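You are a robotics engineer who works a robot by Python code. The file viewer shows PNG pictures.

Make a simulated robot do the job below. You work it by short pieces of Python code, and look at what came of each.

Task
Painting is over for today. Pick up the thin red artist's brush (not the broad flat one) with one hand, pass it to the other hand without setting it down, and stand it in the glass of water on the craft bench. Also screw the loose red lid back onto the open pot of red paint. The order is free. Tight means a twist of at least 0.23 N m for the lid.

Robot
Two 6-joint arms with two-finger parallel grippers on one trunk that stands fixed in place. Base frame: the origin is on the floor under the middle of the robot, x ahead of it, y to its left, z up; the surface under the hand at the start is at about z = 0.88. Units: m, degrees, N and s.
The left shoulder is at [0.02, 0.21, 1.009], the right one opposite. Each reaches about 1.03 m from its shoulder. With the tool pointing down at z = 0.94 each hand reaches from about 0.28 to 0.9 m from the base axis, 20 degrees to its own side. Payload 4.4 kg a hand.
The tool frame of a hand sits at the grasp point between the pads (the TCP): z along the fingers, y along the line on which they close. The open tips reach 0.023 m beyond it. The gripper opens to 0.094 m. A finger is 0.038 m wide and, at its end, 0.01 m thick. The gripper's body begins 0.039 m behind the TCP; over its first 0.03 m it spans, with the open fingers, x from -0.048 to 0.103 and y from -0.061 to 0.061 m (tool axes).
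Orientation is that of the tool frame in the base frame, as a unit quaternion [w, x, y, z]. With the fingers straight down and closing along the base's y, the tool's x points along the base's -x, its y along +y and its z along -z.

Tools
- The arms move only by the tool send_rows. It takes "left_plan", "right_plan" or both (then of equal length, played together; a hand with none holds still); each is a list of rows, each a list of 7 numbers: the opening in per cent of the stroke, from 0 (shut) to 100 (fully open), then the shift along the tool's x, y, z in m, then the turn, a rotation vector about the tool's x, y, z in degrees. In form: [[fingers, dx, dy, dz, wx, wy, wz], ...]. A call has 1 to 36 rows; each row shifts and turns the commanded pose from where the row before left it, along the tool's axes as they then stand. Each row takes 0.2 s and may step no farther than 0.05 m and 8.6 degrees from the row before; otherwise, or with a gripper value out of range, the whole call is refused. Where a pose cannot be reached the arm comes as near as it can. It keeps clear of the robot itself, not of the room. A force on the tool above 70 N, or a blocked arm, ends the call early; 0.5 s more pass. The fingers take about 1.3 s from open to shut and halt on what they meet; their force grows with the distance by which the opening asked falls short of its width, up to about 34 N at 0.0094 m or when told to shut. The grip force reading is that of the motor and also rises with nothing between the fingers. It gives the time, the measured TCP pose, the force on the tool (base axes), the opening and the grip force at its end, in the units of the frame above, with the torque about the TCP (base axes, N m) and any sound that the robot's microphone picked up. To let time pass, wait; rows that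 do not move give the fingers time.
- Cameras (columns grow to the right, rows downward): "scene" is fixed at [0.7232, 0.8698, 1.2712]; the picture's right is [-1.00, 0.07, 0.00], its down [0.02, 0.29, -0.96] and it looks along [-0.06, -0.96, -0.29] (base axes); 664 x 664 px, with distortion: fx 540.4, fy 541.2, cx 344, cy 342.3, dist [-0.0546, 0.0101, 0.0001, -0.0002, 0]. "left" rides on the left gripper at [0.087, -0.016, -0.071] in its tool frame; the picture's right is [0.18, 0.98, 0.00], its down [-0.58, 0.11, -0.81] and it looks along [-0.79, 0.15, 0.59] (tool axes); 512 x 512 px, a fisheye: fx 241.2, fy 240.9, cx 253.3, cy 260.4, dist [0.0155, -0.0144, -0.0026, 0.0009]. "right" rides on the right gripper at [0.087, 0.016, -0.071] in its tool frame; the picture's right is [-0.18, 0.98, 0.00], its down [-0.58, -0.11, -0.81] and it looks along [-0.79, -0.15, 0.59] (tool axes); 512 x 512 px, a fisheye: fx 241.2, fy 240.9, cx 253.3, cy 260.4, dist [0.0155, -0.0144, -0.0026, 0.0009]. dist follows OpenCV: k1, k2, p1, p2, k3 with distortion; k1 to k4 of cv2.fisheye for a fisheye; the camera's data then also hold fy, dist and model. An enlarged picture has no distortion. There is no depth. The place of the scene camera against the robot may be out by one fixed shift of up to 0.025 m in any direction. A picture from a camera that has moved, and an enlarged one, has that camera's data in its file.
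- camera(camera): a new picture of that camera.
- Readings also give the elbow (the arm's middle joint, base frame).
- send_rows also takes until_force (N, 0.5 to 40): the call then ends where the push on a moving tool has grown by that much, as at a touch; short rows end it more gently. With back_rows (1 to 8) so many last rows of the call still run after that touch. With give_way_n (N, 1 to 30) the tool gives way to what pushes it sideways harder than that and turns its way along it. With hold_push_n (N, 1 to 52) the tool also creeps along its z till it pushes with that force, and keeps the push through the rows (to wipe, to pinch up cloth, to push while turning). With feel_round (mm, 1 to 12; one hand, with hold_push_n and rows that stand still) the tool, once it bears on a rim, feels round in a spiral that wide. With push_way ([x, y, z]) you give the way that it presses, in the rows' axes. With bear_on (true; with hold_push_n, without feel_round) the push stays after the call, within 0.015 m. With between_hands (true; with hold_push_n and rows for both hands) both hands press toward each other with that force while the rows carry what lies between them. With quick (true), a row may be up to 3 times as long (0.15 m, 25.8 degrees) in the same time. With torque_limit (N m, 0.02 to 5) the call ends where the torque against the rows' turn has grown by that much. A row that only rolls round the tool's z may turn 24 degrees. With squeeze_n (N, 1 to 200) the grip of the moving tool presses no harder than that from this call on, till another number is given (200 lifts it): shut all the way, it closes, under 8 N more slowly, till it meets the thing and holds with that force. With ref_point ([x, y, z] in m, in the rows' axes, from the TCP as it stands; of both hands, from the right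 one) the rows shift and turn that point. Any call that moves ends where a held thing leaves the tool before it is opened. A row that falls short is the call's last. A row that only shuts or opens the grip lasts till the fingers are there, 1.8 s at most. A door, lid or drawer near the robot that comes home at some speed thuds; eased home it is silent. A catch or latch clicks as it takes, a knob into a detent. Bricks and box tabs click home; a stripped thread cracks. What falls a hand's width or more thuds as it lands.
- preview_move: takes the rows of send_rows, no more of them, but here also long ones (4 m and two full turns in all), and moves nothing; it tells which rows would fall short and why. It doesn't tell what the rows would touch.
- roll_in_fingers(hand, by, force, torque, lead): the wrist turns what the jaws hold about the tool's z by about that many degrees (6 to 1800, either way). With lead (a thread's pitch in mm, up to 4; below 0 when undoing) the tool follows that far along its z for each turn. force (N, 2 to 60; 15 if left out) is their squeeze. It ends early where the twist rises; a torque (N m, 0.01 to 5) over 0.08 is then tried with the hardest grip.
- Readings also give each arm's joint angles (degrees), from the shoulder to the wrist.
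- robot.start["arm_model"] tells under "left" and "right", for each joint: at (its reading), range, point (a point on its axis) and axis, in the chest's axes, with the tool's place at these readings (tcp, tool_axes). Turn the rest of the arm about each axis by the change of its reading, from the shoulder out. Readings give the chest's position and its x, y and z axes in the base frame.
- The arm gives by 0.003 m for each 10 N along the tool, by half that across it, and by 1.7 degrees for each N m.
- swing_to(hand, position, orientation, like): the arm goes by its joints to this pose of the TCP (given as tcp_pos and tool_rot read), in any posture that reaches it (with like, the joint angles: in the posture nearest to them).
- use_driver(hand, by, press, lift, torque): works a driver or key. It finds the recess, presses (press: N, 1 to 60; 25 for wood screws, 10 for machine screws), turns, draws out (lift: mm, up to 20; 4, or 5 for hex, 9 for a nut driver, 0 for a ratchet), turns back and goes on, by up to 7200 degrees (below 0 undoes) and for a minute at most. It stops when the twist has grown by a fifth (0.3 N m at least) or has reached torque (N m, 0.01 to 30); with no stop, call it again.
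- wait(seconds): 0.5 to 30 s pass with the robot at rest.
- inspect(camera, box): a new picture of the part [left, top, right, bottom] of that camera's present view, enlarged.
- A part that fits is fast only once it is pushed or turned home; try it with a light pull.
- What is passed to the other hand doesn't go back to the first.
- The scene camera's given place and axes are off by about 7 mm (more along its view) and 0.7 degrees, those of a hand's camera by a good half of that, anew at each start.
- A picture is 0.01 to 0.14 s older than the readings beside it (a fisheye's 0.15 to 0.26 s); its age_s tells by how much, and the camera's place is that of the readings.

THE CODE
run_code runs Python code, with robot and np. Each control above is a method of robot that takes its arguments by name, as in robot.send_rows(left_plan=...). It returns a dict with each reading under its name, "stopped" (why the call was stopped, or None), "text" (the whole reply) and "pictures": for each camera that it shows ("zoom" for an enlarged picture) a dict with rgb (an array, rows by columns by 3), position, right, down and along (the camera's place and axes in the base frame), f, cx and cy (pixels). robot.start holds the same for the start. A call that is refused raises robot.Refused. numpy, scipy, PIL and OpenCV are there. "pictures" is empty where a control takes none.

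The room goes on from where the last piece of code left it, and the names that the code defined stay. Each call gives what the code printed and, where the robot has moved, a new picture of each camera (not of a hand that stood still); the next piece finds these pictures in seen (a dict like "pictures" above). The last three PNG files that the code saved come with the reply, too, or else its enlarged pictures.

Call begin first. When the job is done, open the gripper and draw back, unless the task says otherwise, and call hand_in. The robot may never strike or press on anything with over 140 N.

Request:
begin()

```text
The code runs in /workdir/runs/start0.
time_s: 0.0
left_tcp_pos: [0.6035, 0.2066, 1.2467]
left_tool_rot: [0.001, 0.0, 1.0, -0.001]
left_contact_force: [-0.6, 0.0, 0.3]
left_moment: [-0.01, 0.0, -0.01]
left_gripper_width: 0.0939
left_grasp_force: 0.0
left_joint angles: [-20.4, 23.2, 0.0, 80.3, -18.8, 83.9, 23.6]
left_elbow: [0.2322, 0.2765, 1.4245]
right_tcp_pos: [0.6222, -0.3021, 1.2442]
right_tool_rot: [0.0, 0.0, 1.0, -0.001]
right_contact_force: [0.0, 0.8, -0.5]
right_moment: [0.03, -0.03, -0.02]
right_gripper_width: 0.0941
right_grasp_force: 0.0
right_joint angles: [-11.4, 23.6, 0.0, 75.1, -19.7, 85.7, 13.7]
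right_elbow: [0.24, -0.3103, 1.4127]
chest position: [0.0002, 0.0008, 1.0094]
chest axes: [[1.0, 0.0, 0.0], [0.0, 1.0, 0.0], [0.0, 0.0, 1.0]]
at 0 s; pictures: scene, right, left
```

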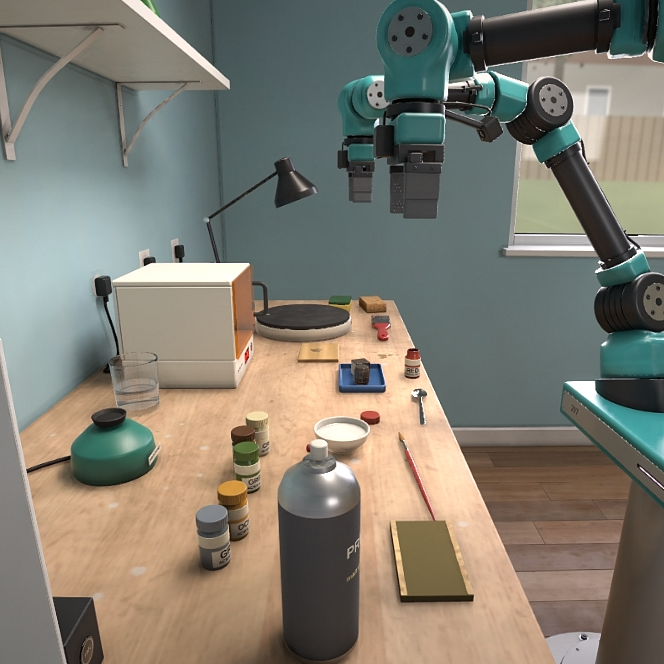

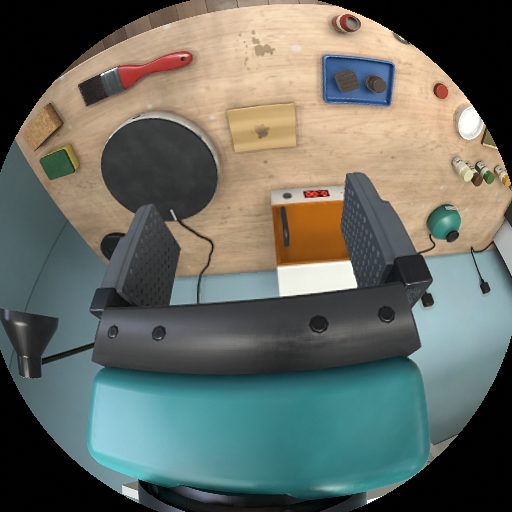

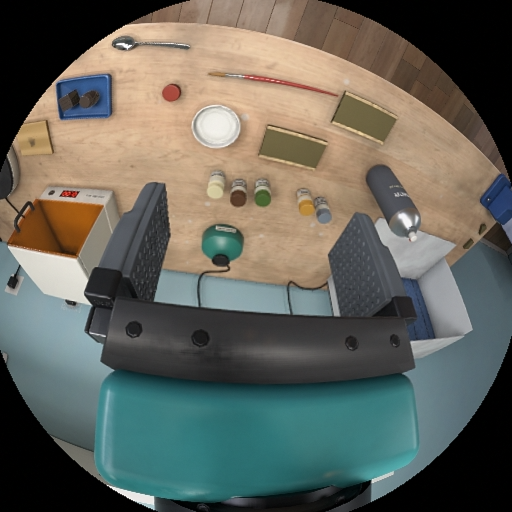

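```python
import pprint
for k,v in robot.start.items():
    if k!='pictures': 
        print(k); pprint.pprint(v,width=200)
for c,p in robot.start['pictures'].items():
    print(c,{k:v for k,v in p.items() if k!='rgb'})
r=robot.inspect(camera='scene',box=[300,320,460,480])
print(r['text'])
r=robot.inspect(camera='scene',box=[80,320,220,460])
r=robot.inspect(camera='left',box=[140,30,360,170])
```

```text
stopped
None
text
('time_s: 0.0\n'
 'left_tcp_pos: [0.6035, 0.2066, 1.2467]\n'
 'left_tool_rot: [0.001, 0.0, 1.0, -0.001]\n'
 'left_contact_force: [-0.6, 0.0, 0.3]\n'
 'left_moment: [-0.01, 0.0, -0.01]\n'
 'left_gripper_width: 0.0939\n'
 'left_grasp_force: 0.0\n'
 'left_joint angles: [-20.4, 23.2, 0.0, 80.3, -18.8, 83.9, 23.6]\n'
 'left_elbow: [0.2322, 0.2765, 1.4245]\n'
 'right_tcp_pos: [0.6222, -0.3021, 1.2442]\n'
 'right_tool_rot: [0.0, 0.0, 1.0, -0.001]\n'
 'right_contact_force: [0.0, 0.8, -0.5]\n'
 'right_moment: [0.03, -0.03, -0.02]\n'
 'right_gripper_width: 0.0941\n'
 'right_grasp_force: 0.0\n'
 'right_joint angles: [-11.4, 23.6, 0.0, 75.1, -19.7, 85.7, 13.7]\n'
 'right_elbow: [0.24, -0.3103, 1.4127]\n'
 'chest position: [0.0002, 0.0008, 1.0094]\n'
 'chest axes: [[1.0, 0.0, 0.0], [0.0, 1.0, 0.0], [0.0, 0.0, 1.0]]')
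time_s
0.0
left_tcp_pos
[0.6035, 0.2066, 1.2467]
left_tool_rot
[0.001, 0.0, 1.0, -0.001]
left_contact_force
[-0.6, 0.0, 0.3]
left_moment
[-0.01, 0.0, -0.01]
left_gripper_width
0.0939
left_grasp_force
0.0
left_joint angles
[-20.4, 23.2, 0.0, 80.3, -18.8, 83.9, 23.6]
left_elbow
[0.2322, 0.2765, 1.4245]
right_tcp_pos
[0.6222, -0.3021, 1.2442]
right_tool_rot
[0.0, 0.0, 1.0, -0.001]
right_contact_force
[0.0, 0.8, -0.5]
right_moment
[0.03, -0.03, -0.02]
right_gripper_width
0.0941
right_grasp_force
0.0
right_joint angles
[-11.4, 23.6, 0.0, 75.1, -19.7, 85.7, 13.7]
right_elbow
[0.24, -0.3103, 1.4127]
chest position
[0.0002, 0.0008, 1.0094]
chest axes
[[1.0, 0.0, 0.0], [0.0, 1.0, 0.0], [0.0, 0.0, 1.0]]
arm_model
{'left': {'at': [-20.36, 23.22, 0.0, 80.34, -18.83, 83.87, 23.6],
          'axis': [[0.0, 0.3429, 0.9394], [0.3479, 0.8807, -0.3215], [0.0, 0.0, 0.0], [0.3479, 0.8807, -0.3215], [-0.9114, 0.398, 0.1042], [0.4002, 0.9164, -0.0005], [-0.0021, 0.0015, 1.0]],
          'point': [[0.02, 0.1484, -0.1677], [0.02, 0.2096, 0.0], [0.0718, 0.2358, 0.1277], [0.2282, 0.2789, 0.415], [0.3452, 0.2422, 0.4412], [0.603, 0.2067, 0.415], [0.6032, 0.2066, 0.345]],
          'range': [[-129.0, 129.0], [-84.0, 118.0], [0.0, 0.0], [2.0, 147.0], [-164.0, 164.0], [-115.0, 115.0], [-172.0, 172.0]],
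          'slides': [False, False, False, False, False, False, False],
          'tcp': [0.6034, 0.2064, 0.2379],
          'tool_axes': [[-1.0, -0.0003, -0.0021], [-0.0002, 1.0, -0.0015], [0.0021, -0.0015, -1.0]]},
 'right': {'at': [-11.43, 23.6, 0.0, 75.11, -19.7, 85.7, 13.68],
           'axis': [[0.0, 0.3429, -0.9394], [-0.1982, 0.9207, 0.3361], [0.0, 0.0, 0.0], [-0.1982, 0.9207, 0.3361], [0.9689, 0.236, -0.075], [-0.2367, 0.9716, -0.0001], [0.0, -0.0001, -1.0]],
           'point': [[0.02, -0.1484, -0.1677], [0.02, -0.2096, 0.0], [0.0751, -0.2432, 0.1246], [0.2403, -0.3091, 0.4024], [0.3613, -0.2938, 0.432], [0.622, -0.303, 0.4131], [0.622, -0.303, 0.3431]],
           'range': [[-129.0, 129.0], [-84.0, 118.0], [0.0, 0.0], [2.0, 147.0], [-164.0, 164.0], [-115.0, 115.0], [-172.0, 172.0]],
           'slides': [False, False, False, False, False, False, False],
           'tcp': [0.622, -0.303, 0.2361],
           'tool_axes': [[-1.0, -0.0001, 0.0], [-0.0001, 1.0, -0.0001], [0.0, -0.0001, -1.0]]}}
scene {'position': array([0.7232, 0.8698, 1.2712]), 'right': array([-0.9978,  0.0656,  0.    ]), 'down': array([ 0.019 ,  0.2886, -0.9573]), 'along': array([-0.0628, -0.9552, -0.2892]), 'f': 540.4, 'cx': 344.0, 'cy': 342.3, 'fy': 541.2, 'dist': array([-0.0546,  0.0101,  0.0001, -0.0002,  0.    ]), 'model': 'radial', 'age_s': 0.104}
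right {'position': array([ 0.5352, -0.2863,  1.3153]), 'right': array([1.839e-01, 9.829e-01, 1.000e-04]), 'down': array([ 0.5817, -0.1089,  0.8061]), 'along': array([ 0.7923, -0.1482, -0.5918]), 'f': 241.2, 'cx': 253.3, 'cy': 260.4, 'fy': 240.9, 'dist': array([ 0.0155, -0.0144, -0.0026,  0.0009]), 'model': 'fisheye', 'age_s': 0.234}
left {'position': array([0.5161, 0.1923, 1.318 ]), 'right': array([-0.1838,  0.983 , -0.0018]), 'down': array([0.5786, 0.1097, 0.8083]), 'along': array([ 0.7946,  0.1475, -0.5888]), 'f': 241.2, 'cx': 253.3, 'cy': 260.4, 'fy': 240.9, 'dist': array([ 0.0155, -0.0144, -0.0026,  0.0009]), 'model': 'fisheye', 'age_s': 0.202}
4.13 times; it has an f, cx and cy of its own
at 0 s; pictures: 002_zoom.png, 003_zoom.png, 004_zoom.png
```

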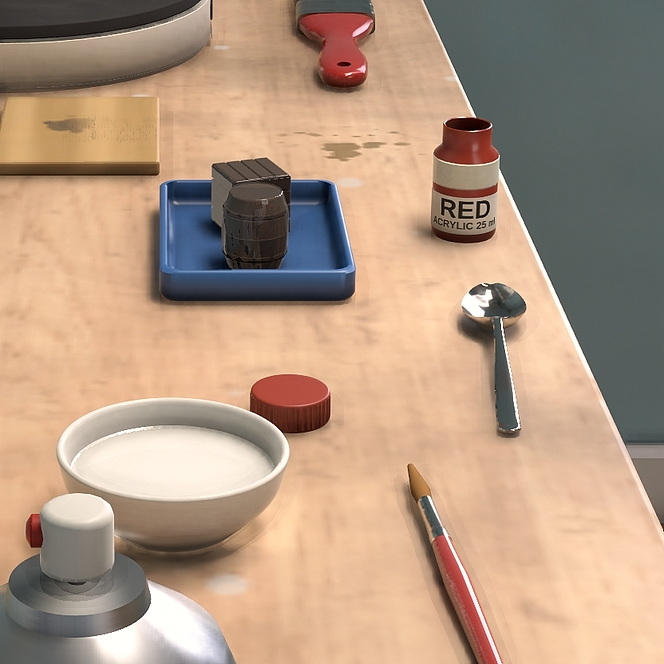

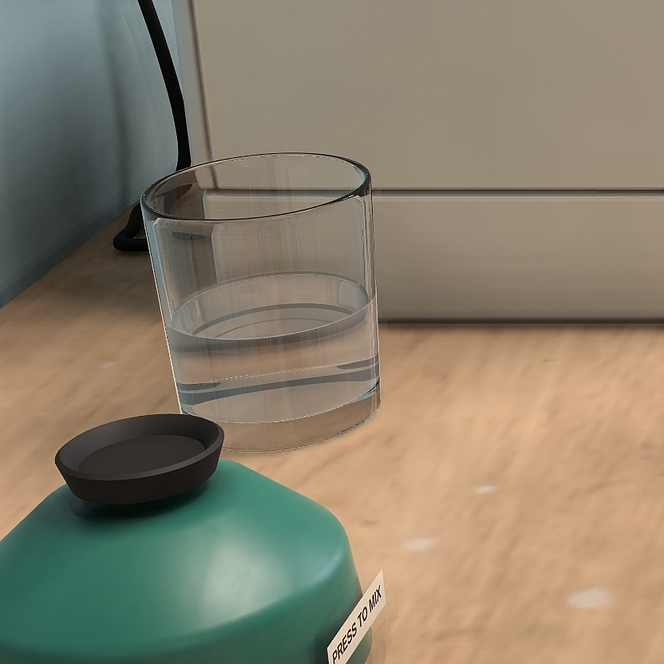

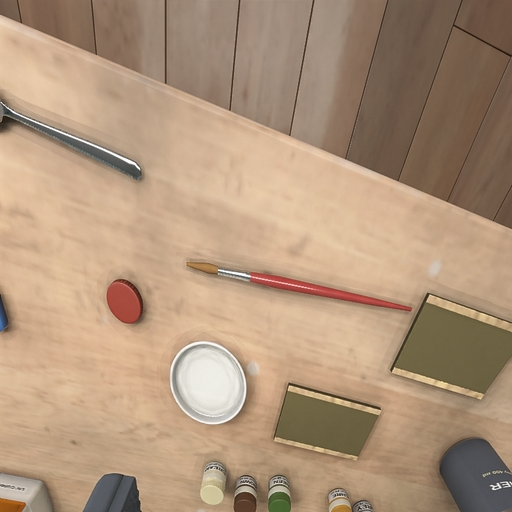

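```python
src = r'''
import numpy as np, cv2
from scipy.spatial.transform import Rotation as Rot
from PIL import Image, ImageDraw
np.set_printoptions(precision=4,suppress=True,linewidth=200)
def Kmat(p): return np.array([[p['f'],0,p['cx']],[0,p.get('fy',p['f']),p['cy']],[0,0,1.0]])
def Rcam(p): return np.array([p['right'],p['down'],p['along']],float).T
def ray(p,u,v):
    K=Kmat(p); m=p.get('model',None); d=p.get('dist',None)
    if d is None or m is None:
        x=np.array([(u-K[0,2])/K[0,0],(v-K[1,2])/K[1,1],1.0])
    elif m=='fisheye':
        a=np.array([(u-K[0,2])/K[0,0],(v-K[1,2])/K[1,1]]); td=np.linalg.norm(a); t=td
        for i in range(30):
            t=td/(1+d[0]*t**2+d[1]*t**4+d[2]*t**6+d[3]*t**8)
        x=np.array([*(a/max(td,1e-9)*np.sin(t)),np.cos(t)])
    else:
        a=cv2.undistortPoints(np.array([[[u,v]]],float),K,np.array(d,float))[0,0]; x=np.array([a[0],a[1],1.0])
    x=Rcam(p)@x
    return np.array(p['position'],float),x/np.linalg.norm(x)
def proj(p,P):
    P=np.atleast_2d(np.array(P,float)); X=(P-np.array(p['position']))@Rcam(p)
    K=Kmat(p); m=p.get('model',None); d=p.get('dist',None)
    if d is None or m is None: a=X[:,:2]/X[:,2:3]
    elif m=='fisheye':
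        r=np.linalg.norm(X[:,:2],axis=1); t=np.arctan2(r,X[:,2]); td=t*(1+d[0]*t**2+d[1]*t**4+d[2]*t**6+d[3]*t**8)
        a=X[:,:2]/np.maximum(r,1e-12)[:,None]*td[:,None]
    else:
        return cv2.projectPoints(X,np.zeros(3),np.zeros(3),K,np.array(d,float))[0][:,0,:]
    return np.c_[a[:,0]*K[0,0]+K[0,2],a[:,1]*K[1,1]+K[1,2]]
def onz(p,u,v,z):
    o,d=ray(p,u,v); return o+d*(z-o[2])/d[2]
def tri(rays):
    A=np.zeros((3,3));b=np.zeros(3)
    for o,d in rays:
        M=np.eye(3)-np.outer(d,d);A+=M;b+=M@o
    P=np.linalg.solve(A,b)
    return P,[float(np.linalg.norm(np.cross(P-o,d))) for o,d in rays]
def q2R(q): return Rot.from_quat([q[1],q[2],q[3],q[0]]).as_matrix()
def R2q(R):
    q=Rot.from_matrix(R).as_quat(); return [float(q[3]),float(q[0]),float(q[1]),float(q[2])]
def Rzy(z,y):
    z=np.array(z,float);z/=np.linalg.norm(z);y=np.array(y,float);y-=z*(y@z);y/=np.linalg.norm(y)
    return np.array([np.cross(y,z),y,z]).T
def Rzx(z,x):
    z=np.array(z,float);z/=np.linalg.norm(z);x=np.array(x,float);x-=z*(x@z);x/=np.linalg.norm(x)
    return np.array([x,np.cross(z,x),z]).T
def rot(axis,deg):
    a=np.array(axis,float);return Rot.from_rotvec(a/np.linalg.norm(a)*np.radians(deg)).as_matrix()
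'''
open('helpers.py','w').write(src); exec(src)
S=robot.start['pictures']
sc,L,R=S['scene'],S['left'],S['right']
print('lid',tri([ray(sc,370,414),ray(L,171,92),ray(R,441,90)]))
print('lid LR',tri([ray(L,171,92),ray(R,441,90)]))
print('pot',tri([ray(sc,413,350),ray(R,351,23)]))
print('tip',tri([ray(sc,399.5,432),ray(L,208,74)]))
print('end',tri([ray(sc,434,519),ray(L,336,95)]))
print('glass base',onz(sc,138,405,0.88))
print('spoon',tri([ray(sc,423,424),ray(L,190,46)]))
print('can top',tri([ray(sc,318,443),ray(L,413,238)]))
print('bowl',tri([ray(sc,341,430),ray(L,216,126)]))
print('mixer',tri([ray(sc,109,415),ray(L,221,261)]))
```

```text
lid (array([0.6302, 0.064 , 0.8974]), [0.00683350606692808, 0.00884527051828366, 0.0073386922049780545])
lid LR (array([0.6346, 0.0679, 0.8824]), [0.0034492548576322266, 0.0034492548576325094])
pot (array([ 0.5207, -0.1492,  0.9437]), [0.002890951935180129, 0.0028909519351802645])
tip (array([0.5931, 0.1347, 0.9062]), [0.0024436849046625617, 0.0024436849046622997])
end (array([0.5865, 0.3473, 0.8998]), [0.0010831086325728612, 0.0010831086325730841])
glass base [ 1.0382 -0.0537  0.88  ]
spoon (array([0.5477, 0.0991, 0.9004]), [0.0006700198750862861, 0.0006700198750862193])
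can top (array([0.7193, 0.5044, 1.0827]), [0.0006920853210317352, 0.0006920853210318788])
bowl (array([0.6817, 0.1594, 0.9242]), [0.0009923890792205125, 0.0009923890792205893])
mixer (array([0.9918, 0.2014, 0.9761]), [0.001647064705594128, 0.001647064705594039])
at 0 s; pictures: none, as the robot has not moved
```

```python
r=robot.inspect(camera='scene',box=[330,60,530,260])
r=robot.inspect(camera='right',box=[300,0,400,100])
r=robot.inspect(camera='scene',box=[360,310,470,420])
```

```text
at 0 s; pictures: 005_zoom.png, 006_zoom.png, 007_zoom.png
```

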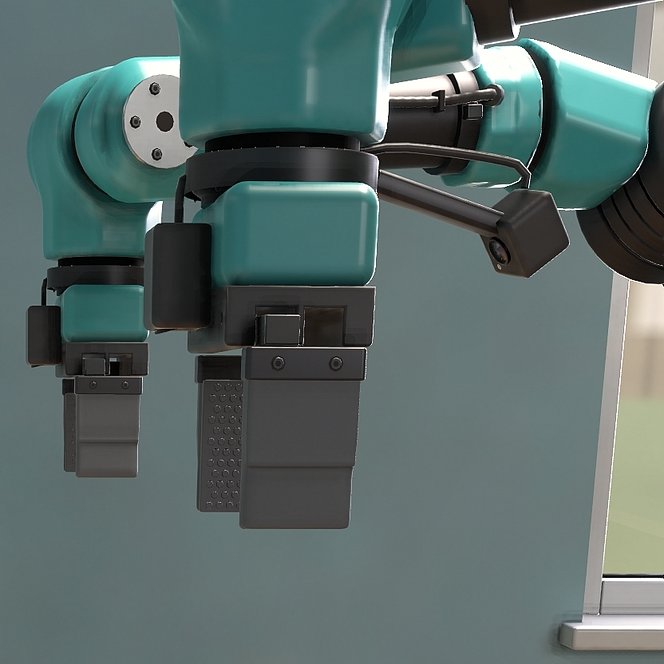

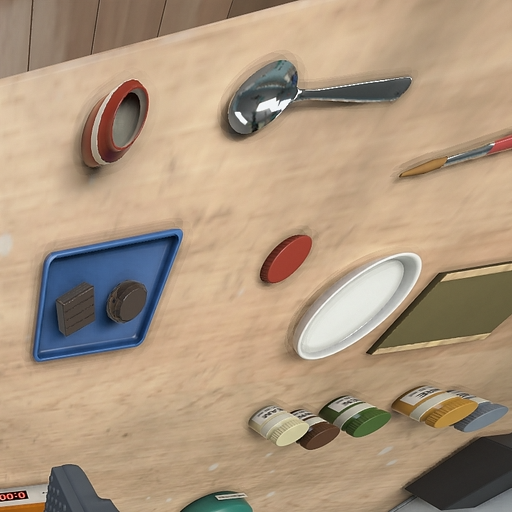

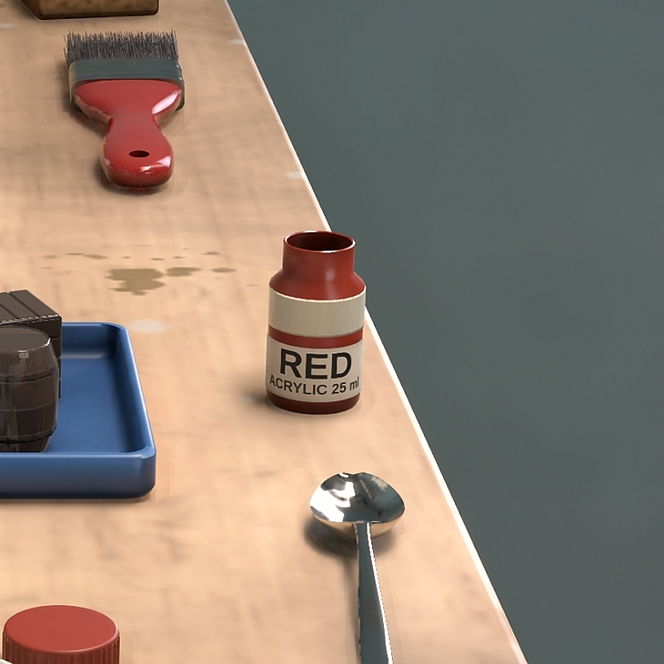

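```python
src2 = r'''
ST={}
def upd(r):
    for h in ('left','right'):
        if h+'_tcp_pos' in r:
            ST[h]=dict(P=np.array(r[h+'_tcp_pos'],float),R=q2R(r[h+'_tool_rot']),w=r[h+'_gripper_width'],F=r.get(h+'_contact_force'),M=r.get(h+'_moment'),g=r.get(h+'_grasp_force'),q=r.get(h+'_joint angles'),e=r.get(h+'_elbow'))
    return r
def show(r=None,hands=('left','right')):
    if r is not None: print('t',r.get('time_s'),'stopped:',r.get('stopped'))
    if r is not None:
        for ln in r['text'].split('\n'):
            if not ln.startswith(('left_','right_','chest','time_s')): print('  >',ln)
    for h in hands:
        s=ST[h]; print(h,'P',s['P'],'z',s['R'][:,2].round(3),'y',s['R'][:,1].round(3),'w',s['w'],'g',s['g'],'F',s['F'],'M',s['M'],'q',s['q'])
GRIP={'left':100,'right':100}
def mkrows(P0,R0,P1,R1,g,n=None,ds=0.035,da=7.0):
    P0=np.array(P0,float);P1=np.array(P1,float)
    rv=Rot.from_matrix(R0.T@R1).as_rotvec()
    if n is None: n=max(1,int(np.ceil(np.linalg.norm(P1-P0)/ds)),int(np.ceil(np.degrees(np.linalg.norm(rv))/da)))
    rows=[];Rc=R0.copy()
    for i in range(n):
        d=Rc.T@((P1-P0)/n); rows.append([float(g),*map(float,d),*map(float,np.degrees(rv/n))])
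        Rc=Rc@Rot.from_rotvec(rv/n).as_matrix()
    return rows
def plan(h,P=None,R=None,g=None,**k):
    s=ST[h]
    if P is None:P=s['P']
    if R is None:R=s['R']
    if g is None:g=GRIP[h]
    return mkrows(s['P'],s['R'],P,R,g,**k)
def go(h,P=None,R=None,g=None,n=None,ds=0.035,da=7.0,quiet=False,**kw):
    rows=plan(h,P,R,g,n=n,ds=ds,da=da)
    if g is not None: GRIP[h]=g
    for i in range(0,len(rows),36):
        r=upd(robot.send_rows(**{h+'_plan':rows[i:i+36]},**kw))
        if r['stopped']: break
    if not quiet or r['stopped']: show(r,(h,))
    return r
def go2(PL,RL,PR,RR,ds=0.035,da=7.0,**kw):
    n=max(len(plan('left',PL,RL,ds=ds,da=da)),len(plan('right',PR,RR,ds=ds,da=da)))
    a=plan('left',PL,RL,n=n);b=plan('right',PR,RR,n=n)
    for i in range(0,n,36):
        r=upd(robot.send_rows(left_plan=a[i:i+36],right_plan=b[i:i+36],**kw))
        if r['stopped']: break
    show(r);return r
def grip(h,g,n=1,**kw):
    GRIP[h]=g
    r=upd(robot.send_rows(**{h+'_plan':[[g,0,0,0,0,0,0]]*n},**kw)); show(r,(h,)); return r
def prev(h,P=None,R=None):
    rows=plan(h,P,R)
    if len(rows)>36: rows=plan(h,P,R,n=36)
    r=robot.preview_move(**{h+'_plan':rows}); print(r['text']); return r
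PICS={}
def cam(c,name=None):
    p=robot.camera(camera=c)['pictures'][c]; p=dict(p); p['cam']=c
    if c in ST: p['tcp']=ST[c]['P'].copy();p['Rt']=ST[c]['R'].copy()
    if name: PICS[name]=p
    return p
def zoom(c,box,name=None):
    p=dict(robot.inspect(camera=c,box=[int(round(b)) for b in box])['pictures']['zoom']); p['cam']=c
    if name: PICS[name]=p
    return p
def zoomat(c,P,half=42,name=None):
    p=cam(c,(name+'_full') if name else None); u,v=proj(p,P)[0]; W=p['rgb'].shape[0]
    u=min(max(u,half),W-half);v=min(max(v,half),W-half)
    z=zoom(c,[u-half,v-half,u+half,v+half],name); z['full']=p
    return z
def save(p,fn):
    Image.fromarray(p['rgb'] if isinstance(p,dict) else p).save(fn)
DOWN=Rzy([0,0,-1],[0,1,0])
def down(yaw): return rot([0,0,1],yaw)@DOWN
'''
open('helpers2.py','w').write(src2); exec(src2)
upd(robot.start)
for c in S: PICS['s0_'+c]=dict(S[c],cam=c)
r=go2([0.60,0.12,1.12],DOWN,[0.52,-0.19,1.12],DOWN)
print(r['text']); print(r['pictures'].keys())
```

```text
t 1.7 stopped: None
  > left joints allow a turn about the tool's z of: [200.0, -130.0]
  > right joints allow a turn about the tool's z of: [140.0, -200.0]
left P [0.5998 0.118  1.1199] z [ 0.002  0.    -1.   ] y [0. 1. 0.] w 0.0939 g 0.0 F [-0.1, 1.0, -0.8] M [-0.01, 0.03, 0.0] q [-23.9, 28.6, 0.0, 95.1, -20.1, 66.0, 33.7]
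right P [ 0.5195 -0.1908  1.1209] z [ 0.    -0.002 -1.   ] y [ 0.     1.    -0.002] w 0.0941 g 0.0 F [0.2, 0.9, -0.3] M [0.01, 0.01, -0.01] q [-20.7, 16.6, 0.0, 110.6, -21.5, 61.8, 32.4]
time_s: 1.7
left_tcp_pos: [0.5998, 0.118, 1.1199]
left_tool_rot: [0.001, 0.0, 1.0, 0.0]
left_contact_force: [-0.1, 1.0, -0.8]
left_moment: [-0.01, 0.03, 0.0]
left_gripper_width: 0.0939
left_grasp_force: 0.0
left_joint angles: [-23.9, 28.6, 0.0, 95.1, -20.1, 66.0, 33.7]
left_elbow: [0.2541, 0.2436, 1.412]
right_tcp_pos: [0.5195, -0.1908, 1.1209]
right_tool_rot: [0.0, 0.0, 1.0, -0.001]
right_contact_force: [0.2, 0.9, -0.3]
right_moment: [0.01, 0.01, -0.01]
right_gripper_width: 0.0941
right_grasp_force: 0.0
right_joint angles: [-20.7, 16.6, 0.0, 110.6, -21.5, 61.8, 32.4]
right_elbow: [0.1824, -0.2983, 1.4397]
left joints allow a turn about the tool's z of: [200.0, -130.0]
right joints allow a turn about the tool's z of: [140.0, -200.0]
chest position: [0.0002, 0.0008, 1.0094]
chest axes: [[1.0, 0.0, 0.0], [0.0, 1.0, 0.0], [0.0, 0.0, 1.0]]
dict_keys([])
at 2 s; pictures: scene, right, left
```

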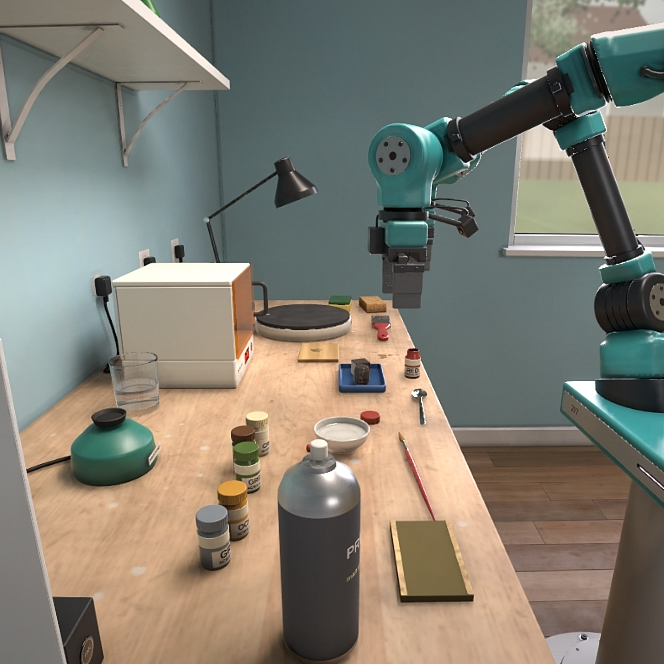

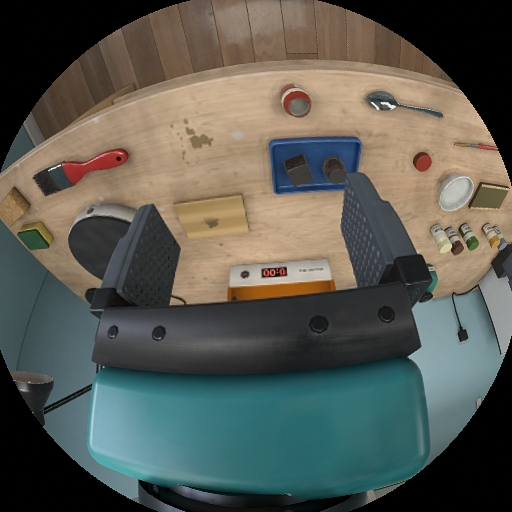

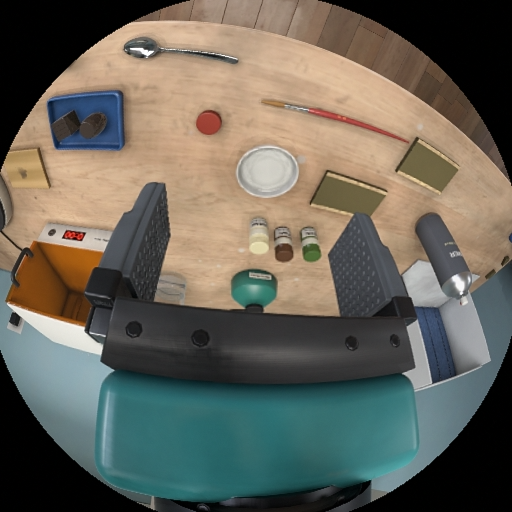

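```python
z=zoomat('left',[0.632,0.066,0.895],40,'lidL1'); print({k:v for k,v in z.items() if k not in('rgb','full')})
z=zoomat('right',[0.52,-0.149,0.92],40,'potR1')
z=zoomat('left',[0.59,0.24,0.89],90,'brL1')
```

```text
{'position': array([0.5118, 0.1041, 1.1918]), 'right': array([-0.1861,  0.9825,  0.0002]), 'down': array([0.5811, 0.1099, 0.8064]), 'along': array([ 0.7923,  0.1502, -0.5914]), 'f': 956.0, 'cx': 501.7, 'cy': 924.9, 'age_s': 0.203, 'cam': 'left'}
at 2 s; pictures: 011_zoom.png, 013_zoom.png, 015_zoom.png
```

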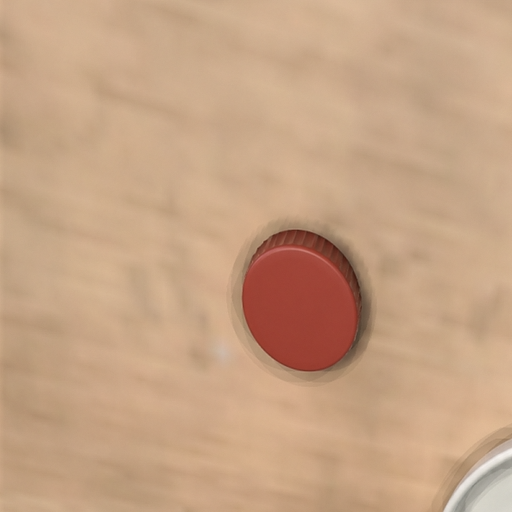

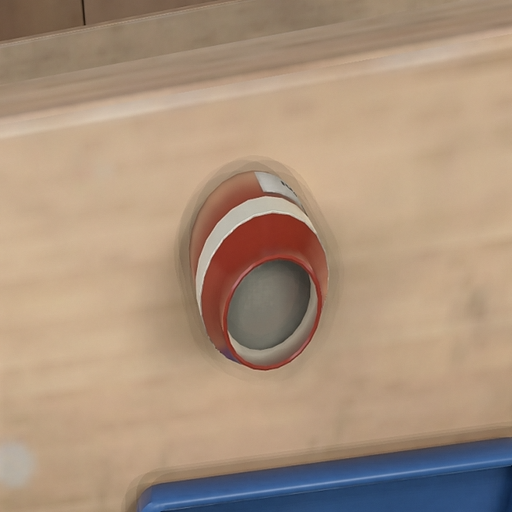

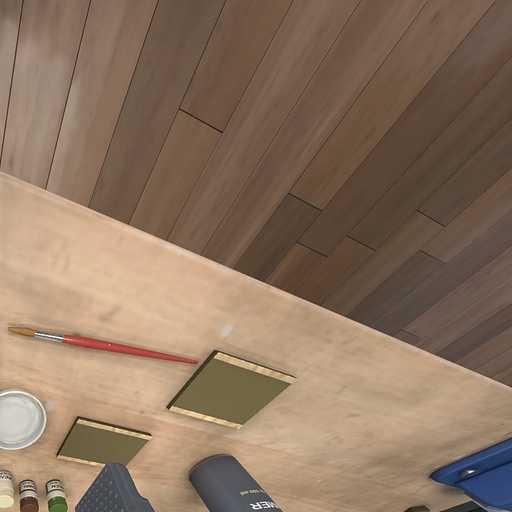

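```python
LID=np.array([0.632,0.066,0.895]);POT=np.array([0.52,-0.149,0.935])
for i,(yaw,dz) in enumerate([(0,1.02),(-60,1.03),(-120,1.02)]):
    go2([0.632,0.075,dz],down(yaw),[0.52,-0.165,dz+0.03],down(yaw))
    upd(robot.wait(seconds=0.5))
    a=zoomat('left',LID,45,f'lidL{i+2}'); b=zoomat('right',POT,45,f'potR{i+2}')
im=np.vstack([np.hstack([PICS[f'lidL{i}']['rgb'] for i in (2,3,4)]),np.hstack([PICS[f'potR{i}']['rgb'] for i in (2,3,4)])])
save(im,'m.png')
```

```text
t 3.0 stopped: None
  > left joints allow a turn about the tool's z of: [210.0, -130.0]
  > right joints allow a turn about the tool's z of: [130.0, -210.0]
left P [0.6303 0.0742 1.0197] z [ 0.  0. -1.] y [-0.002  1.     0.   ] w 0.0939 g 0.1 F [-0.4, -0.5, -0.7] M [0.01, 0.03, -0.01] q [-23.2, 38.5, 0.0, 95.7, -22.3, 56.1, 37.5]
right P [ 0.5226 -0.1636  1.0494] z [ 0.    -0.002 -1.   ] y [ 0.     1.    -0.002] w 0.0941 g 0.0 F [-0.4, 0.3, -0.6] M [0.01, 0.03, 0.02] q [-20.4, 21.8, 0.0, 116.3, -24.2, 51.7, 37.1]
t 5.7 stopped: None
  > left joints allow a turn about the tool's z of: [150.0, -190.0]
  > right joints allow a turn about the tool's z of: [70.0, -270.0]
left P [0.6329 0.078  1.0295] z [-0.001 -0.002 -1.   ] y [ 0.868  0.496 -0.002] w 0.0939 g 0.1 F [0.0, 0.1, 0.1] M [-0.02, 0.02, -0.01] q [-23.2, 38.2, 0.0, 94.5, -21.9, 57.5, -23.6]
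right P [ 0.5176 -0.1645  1.0609] z [-0.001  0.005 -1.   ] y [0.867 0.498 0.001] w 0.0941 g 0.0 F [0.4, -0.1, 0.7] M [0.0, 0.0, 0.01] q [-20.7, 20.7, 0.0, 116.0, -23.2, 52.9, 96.6]
t 8.5 stopped: None
  > left joints allow a turn about the tool's z of: [90.0, -250.0]
  > right joints allow a turn about the tool's z of: [10.0, -330.0]
left P [0.6328 0.0744 1.0216] z [-0.004  0.002 -1.   ] y [ 0.866 -0.5   -0.004] w 0.0939 g 0.0 F [-0.9, -0.3, 0.3] M [-0.01, -0.01, 0.02] q [-23.3, 38.8, 0.0, 95.0, -22.1, 56.7, -82.8]
right P [ 0.5201 -0.168   1.0491] z [ 0.  0. -1.] y [ 0.864 -0.504  0.   ] w 0.0941 g 0.0 F [-0.5, -0.3, -0.3] M [0.0, -0.02, -0.02] q [-20.1, 21.7, 0.0, 116.7, -24.2, 51.5, 157.1]
at 9 s; pictures: scene, right, left, m.png
```

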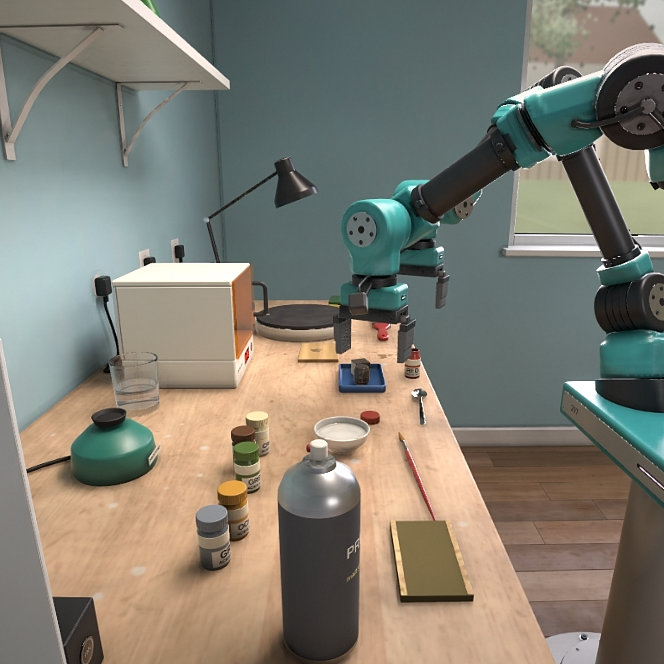

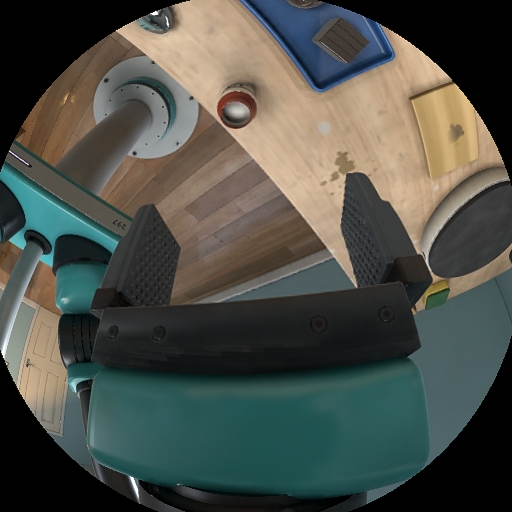

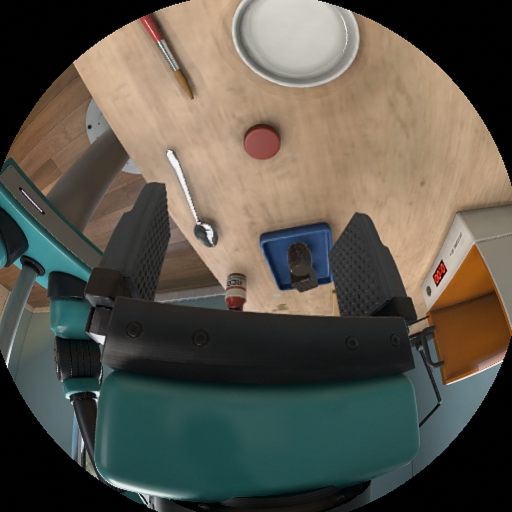

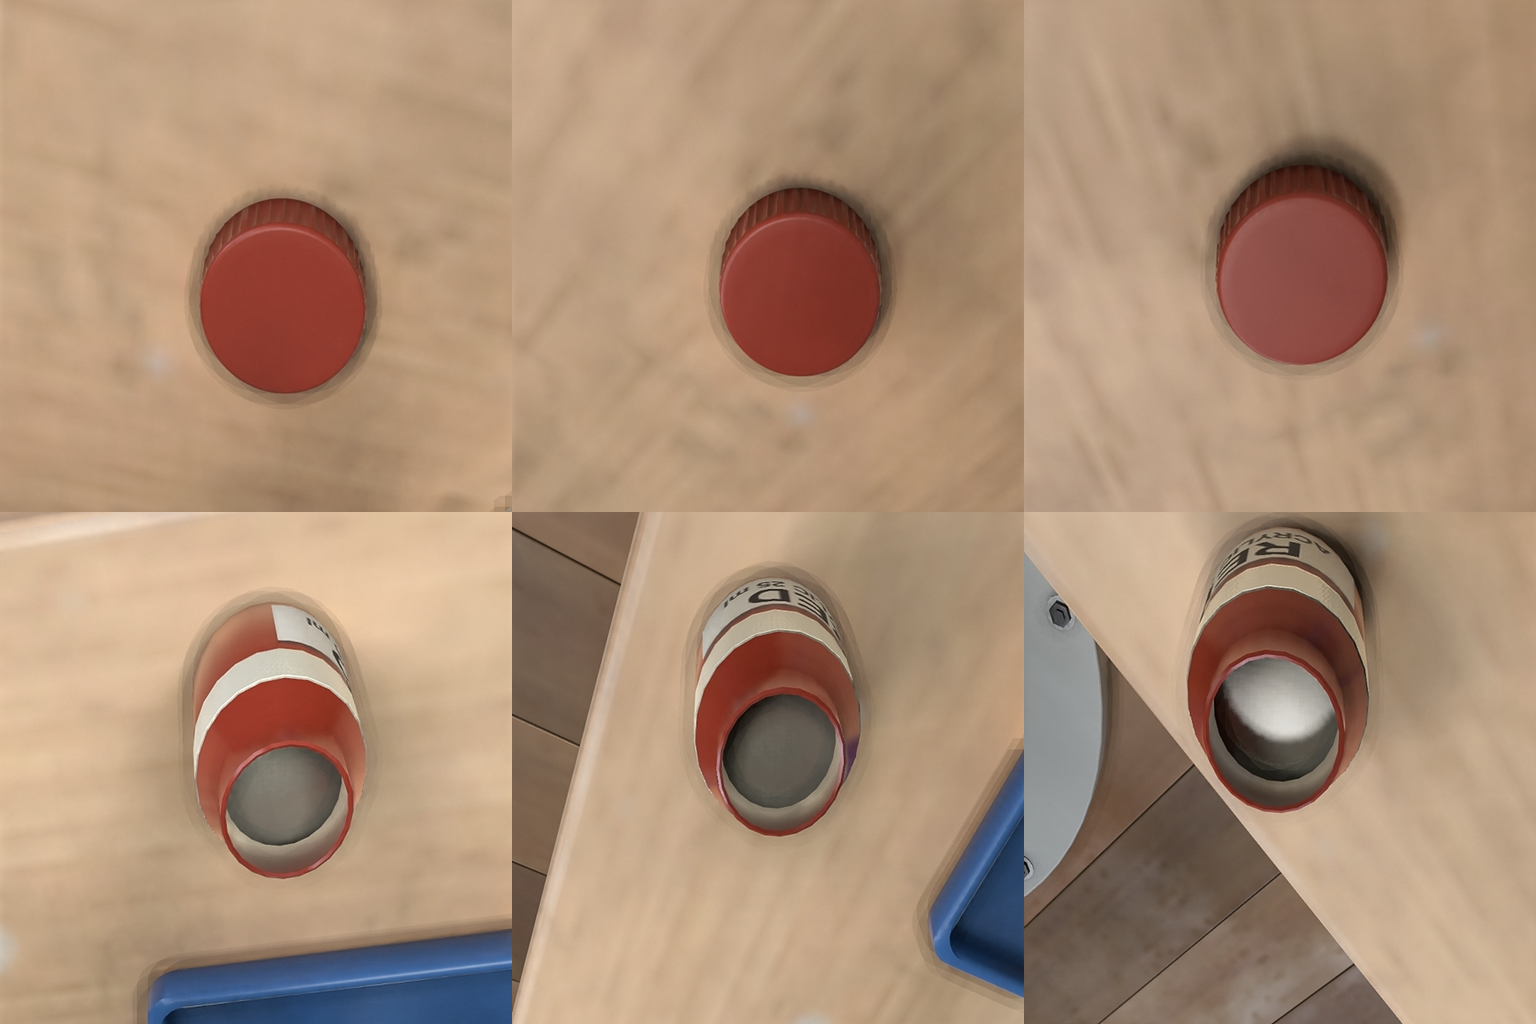

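```python
go2([0.632,0.075,1.03],down(-30),[0.52,-0.165,1.06],down(-30))
for i,(yaw,dz) in enumerate([(55,1.0),(110,1.02)]):
    go2([0.632,0.075,dz],down(yaw),[0.52,-0.155,dz+0.03],down(yaw))
    upd(robot.wait(seconds=0.5))
    a=zoomat('left',LID,45,f'lidL{i+5}'); b=zoomat('right',POT,45,f'potR{i+5}')
im=np.vstack([np.hstack([PICS[f'lidL{i}']['rgb'] for i in (5,6)]),np.hstack([PICS[f'potR{i}']['rgb'] for i in (5,6)])])
save(im,'m.png')
```

```text
t 11.9 stopped: None
  > left joints allow a turn about the tool's z of: [180.0, -160.0]
  > right joints allow a turn about the tool's z of: [100.0, -240.0]
left P [0.6329 0.0746 1.0295] z [-0.002 -0.001 -1.   ] y [ 0.499  0.867 -0.002] w 0.0939 g 0.0 F [-1.0, 0.5, 1.0] M [0.02, -0.02, 0.0] q [-23.4, 38.2, 0.0, 94.6, -21.9, 57.4, 7.0]
right P [ 0.5209 -0.1627  1.0591] z [ 0.002 -0.001 -1.   ] y [0.499 0.867 0.001] w 0.0941 g 0.0 F [-0.8, 0.4, -0.7] M [-0.03, 0.02, 0.01] q [-20.8, 21.1, 0.0, 115.7, -23.8, 52.9, 66.7]
t 15.0 stopped: None
  > left joints allow a turn about the tool's z of: [260.0, -80.0]
  > right joints allow a turn about the tool's z of: [180.0, -150.0]
left P [0.6324 0.0754 1.0006] z [ 0.008  0.002 -1.   ] y [-0.819  0.573 -0.005] w 0.0939 g 0.0 F [0.2, -0.6, -0.8] M [-0.03, 0.05, 0.0] q [-22.6, 39.5, 0.0, 97.2, -23.5, 53.4, 93.4]
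right P [ 0.5172 -0.1559  1.0317] z [ 0.003 -0.005 -1.   ] y [-0.819  0.573 -0.005] w 0.0941 g 0.0 F [0.3, 0.2, 0.2] M [-0.01, 0.05, -0.02] q [-20.6, 23.3, 0.0, 118.2, -25.6, 48.9, -15.6]
t 17.4 stopped: None
  > left joints allow a turn about the tool's z of: [320.0, -20.0]
  > right joints allow a turn about the tool's z of: [240.0, -100.0]
left P [0.629  0.075  1.0186] z [-0.009  0.001 -1.   ] y [-0.937 -0.348  0.008] w 0.0939 g 0.0 F [-0.1, 0.6, 0.5] M [-0.02, -0.01, 0.02] q [-23.2, 38.6, 0.0, 95.4, -21.8, 56.7, 147.4]
right P [ 0.5221 -0.1549  1.049 ] z [-0.001  0.003 -1.   ] y [-0.937 -0.351 -0.001] w 0.0941 g 0.1 F [-0.2, 0.3, 0.6] M [0.02, 0.03, 0.03] q [-21.3, 22.4, 0.0, 116.2, -23.9, 51.4, -72.4]
at 18 s; pictures: scene, right, left, m.png
```

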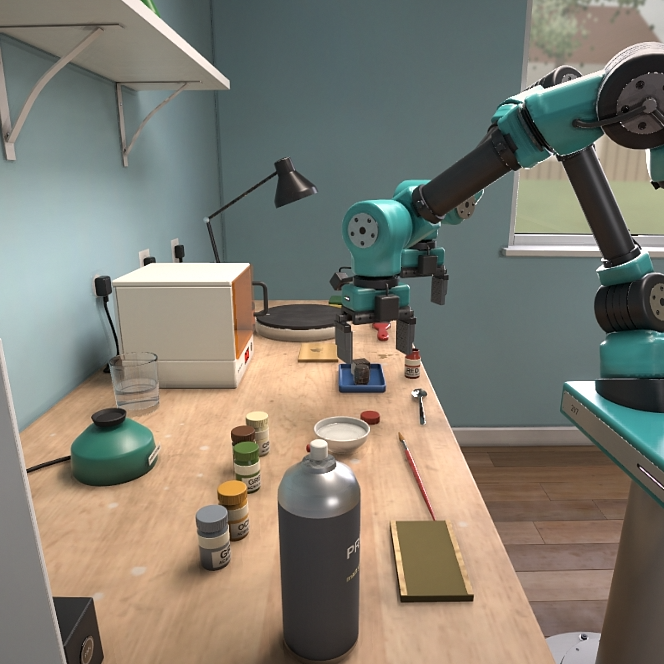

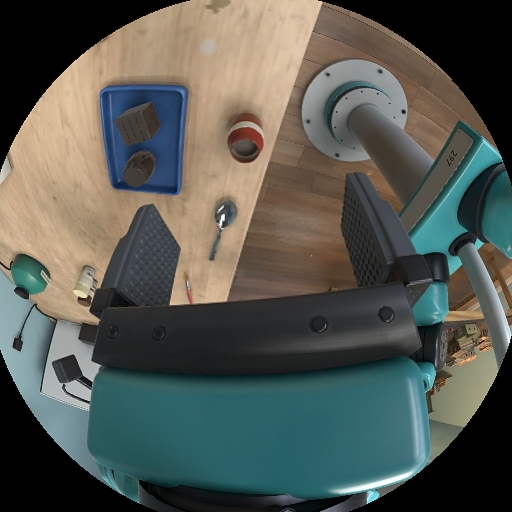

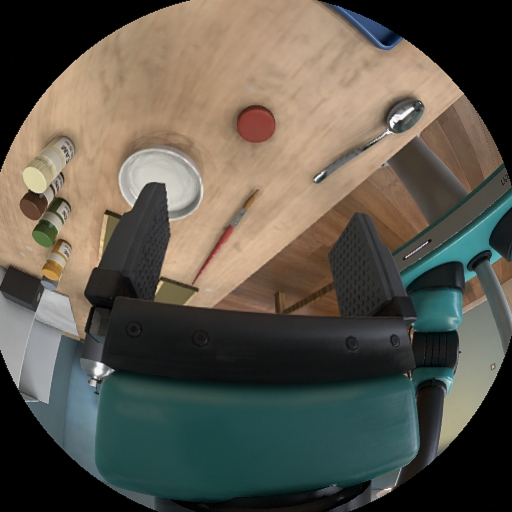

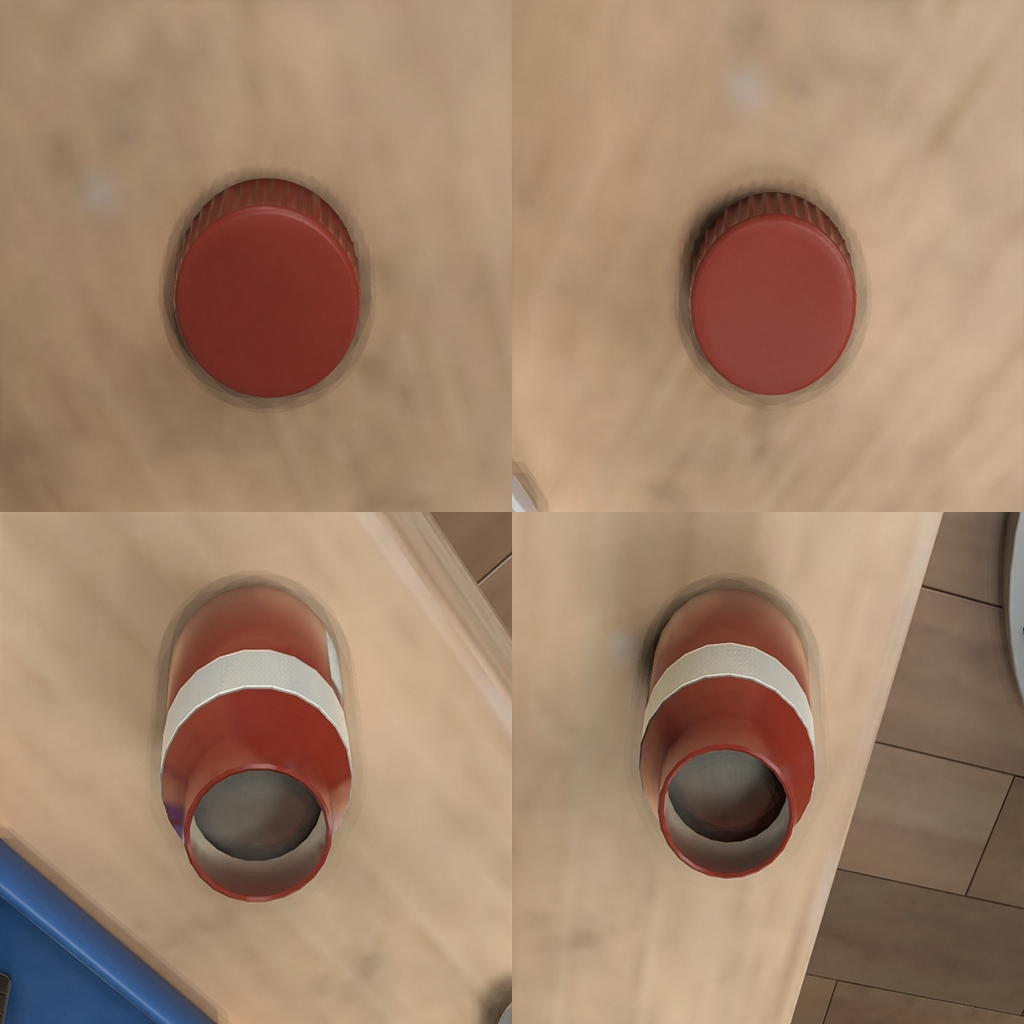

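```python
from scipy.optimize import least_squares
def redmask(rgb):
    a=rgb.astype(float); return ((a[...,0]>1.62*a[...,1])&(a[...,0]>35)).astype(np.uint8)
def lid_contour(p,seed):
    m=redmask(cv2.GaussianBlur(p['rgb'],(0,0),1)); m=cv2.morphologyEx(m,cv2.MORPH_CLOSE,np.ones((5,5),np.uint8))
    cs,_=cv2.findContours(m,cv2.RETR_EXTERNAL,cv2.CHAIN_APPROX_NONE); c=max(cs,key=cv2.contourArea)[:,0,:].astype(float)
    return c[::6]
def rim_contour(p,seed):
    a=cv2.GaussianBlur(p['rgb'],(0,0),0.8).astype(float); red=(a[...,0]-a[...,1])
    pts=[]
    for t in np.linspace(0,2*np.pi,72,endpoint=False):
        rr=np.arange(45,85,0.25); x=seed[0]+rr*np.cos(t); y=seed[1]+rr*np.sin(t)
        v=cv2.remap(red.astype(np.float32),x[None].astype(np.float32),y[None].astype(np.float32),cv2.INTER_LINEAR)[0]
        i=np.argmax(v>42)
        if i>0: pts.append((x[i],y[i]))
    return np.array(pts)
seeds={1:(275,313),2:(287,299),3:(270,251),4:(251,220),5:(258,320),6:(215,300)}
LC={i:lid_contour(PICS[f'lidL{i}'],None) for i in range(1,7)}
RC={i:rim_contour(PICS[f'potR{i}'],seeds[i]) for i in range(2,7)}
def corr(p,x):
    q=dict(p); Rc=Rcam(p); U,_,Vt=np.linalg.svd(Rc); Rc=U@Vt
    q['position']=np.array(p['position'])+Rc@x[:3]; Rn=Rc@Rot.from_rotvec(x[3:6]).as_matrix()
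    q['right'],q['down'],q['along']=Rn.T; return q
def pts_onz(p,uv,z):
    X=np.c_[(uv[:,0]-p['cx'])/p['f'],(uv[:,1]-p['cy'])/p['f'],np.ones(len(uv))]@Rcam(p).T
    o=p['position']; return o+X*((z-o[2])/X[:,2])[:,None]
def cyl_res(p,uv,c,r,z0,z1):
    A=pts_onz(p,uv,z0)[:,:2]-c;B=pts_onz(p,uv,z1)[:,:2]-c
    t=np.clip(-(A*(B-A)).sum(1)/np.maximum(((B-A)**2).sum(1),1e-12),0,1)
    return np.linalg.norm(A+(B-A)*t[:,None],axis=1)-r
def fL(x):
    res=[cyl_res(corr(PICS[f'lidL{i}'],x[5:]),LC[i],x[:2],x[2],x[3],x[4])/0.0003/3 for i in LC]
    return np.concatenate(res+[x[5:8]/0.003,x[8:11]/0.005])
def fR(x):
    res=[cyl_res(corr(PICS[f'potR{i}'],x[4:]),RC[i],x[:2],x[2],x[3],x[3])/0.0003/3 for i in RC]
    return np.concatenate(res+[x[4:7]/0.003,x[7:10]/0.005])
sL=least_squares(fL,np.r_[0.632,0.066,0.015,0.88,0.892,np.zeros(6)],loss='soft_l1',x_scale=0.001);print(sL.x,np.std(sL.fun)*0.9,np.sqrt(np.diag(np.linalg.inv(sL.jac.T@sL.jac))))
sR=least_squares(fR,np.r_[0.52,-0.149,0.011,0.94,np.zeros(6)],loss='soft_l1',x_scale=0.001);print(sR.x,np.std(sR.fun)*0.9,np.sqrt(np.diag(np.linalg.inv(sR.jac.T@sR.jac))))
for i in LC:
    s=least_squares(lambda c:cyl_res(corr(PICS[f'lidL{i}'],sL.x[5:]),LC[i],c[:2],c[2],sL.x[3],sL.x[4])*1000,sL.x[:3],loss='soft_l1',f_scale=0.3);print(i,s.x,np.std(s.fun))
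for i in RC:
    s=least_squares(lambda c:cyl_res(corr(PICS[f'potR{i}'],sR.x[4:]),RC[i],c[:2],c[2],sR.x[3],sR.x[3])*1000,sR.x[:3],loss='soft_l1',f_scale=0.3);print(i,s.x,np.std(s.fun))
```

```text
[ 0.6339  0.0675  0.0157  0.8964  0.9071 -0.0027  0.0078 -0.0053  0.0024  0.0031 -0.0057] 0.5832952771050861 [0.0001 0.0001 0.0002 0.0088 0.0088 0.0008 0.0071 0.0056 0.0036 0.005  0.0051]
[ 0.5249 -0.1421  0.0109  0.9358 -0.0008  0.0001  0.0051 -0.0002  0.0039  0.0168] 0.6055237880265198 [0.0002 0.0003 0.0002 0.004  0.0013 0.0029 0.0028 0.0047 0.0067 0.0103]
1 [0.6338 0.0674 0.0156] 0.10964119489744249
2 [0.6345 0.0676 0.0157] 0.09111292984093694
3 [0.6336 0.0674 0.0157] 0.08442982312525496
4 [0.6344 0.068  0.0156] 0.10285387085738543
5 [0.6339 0.0667 0.0156] 0.0943701916229431
6 [0.6327 0.0683 0.0157] 0.12395183943655459
2 [ 0.5254 -0.1417  0.0108] 0.041796719177007
3 [ 0.5237 -0.1431  0.0109] 0.10515387539647325
4 [ 0.5252 -0.142   0.0109] 0.05733259863186841
5 [ 0.5248 -0.1417  0.0109] 0.08043291269286654
6 [ 0.5251 -0.1426  0.0108] 0.07325514191115094
at 18 s; pictures: none, as the robot has not moved
```

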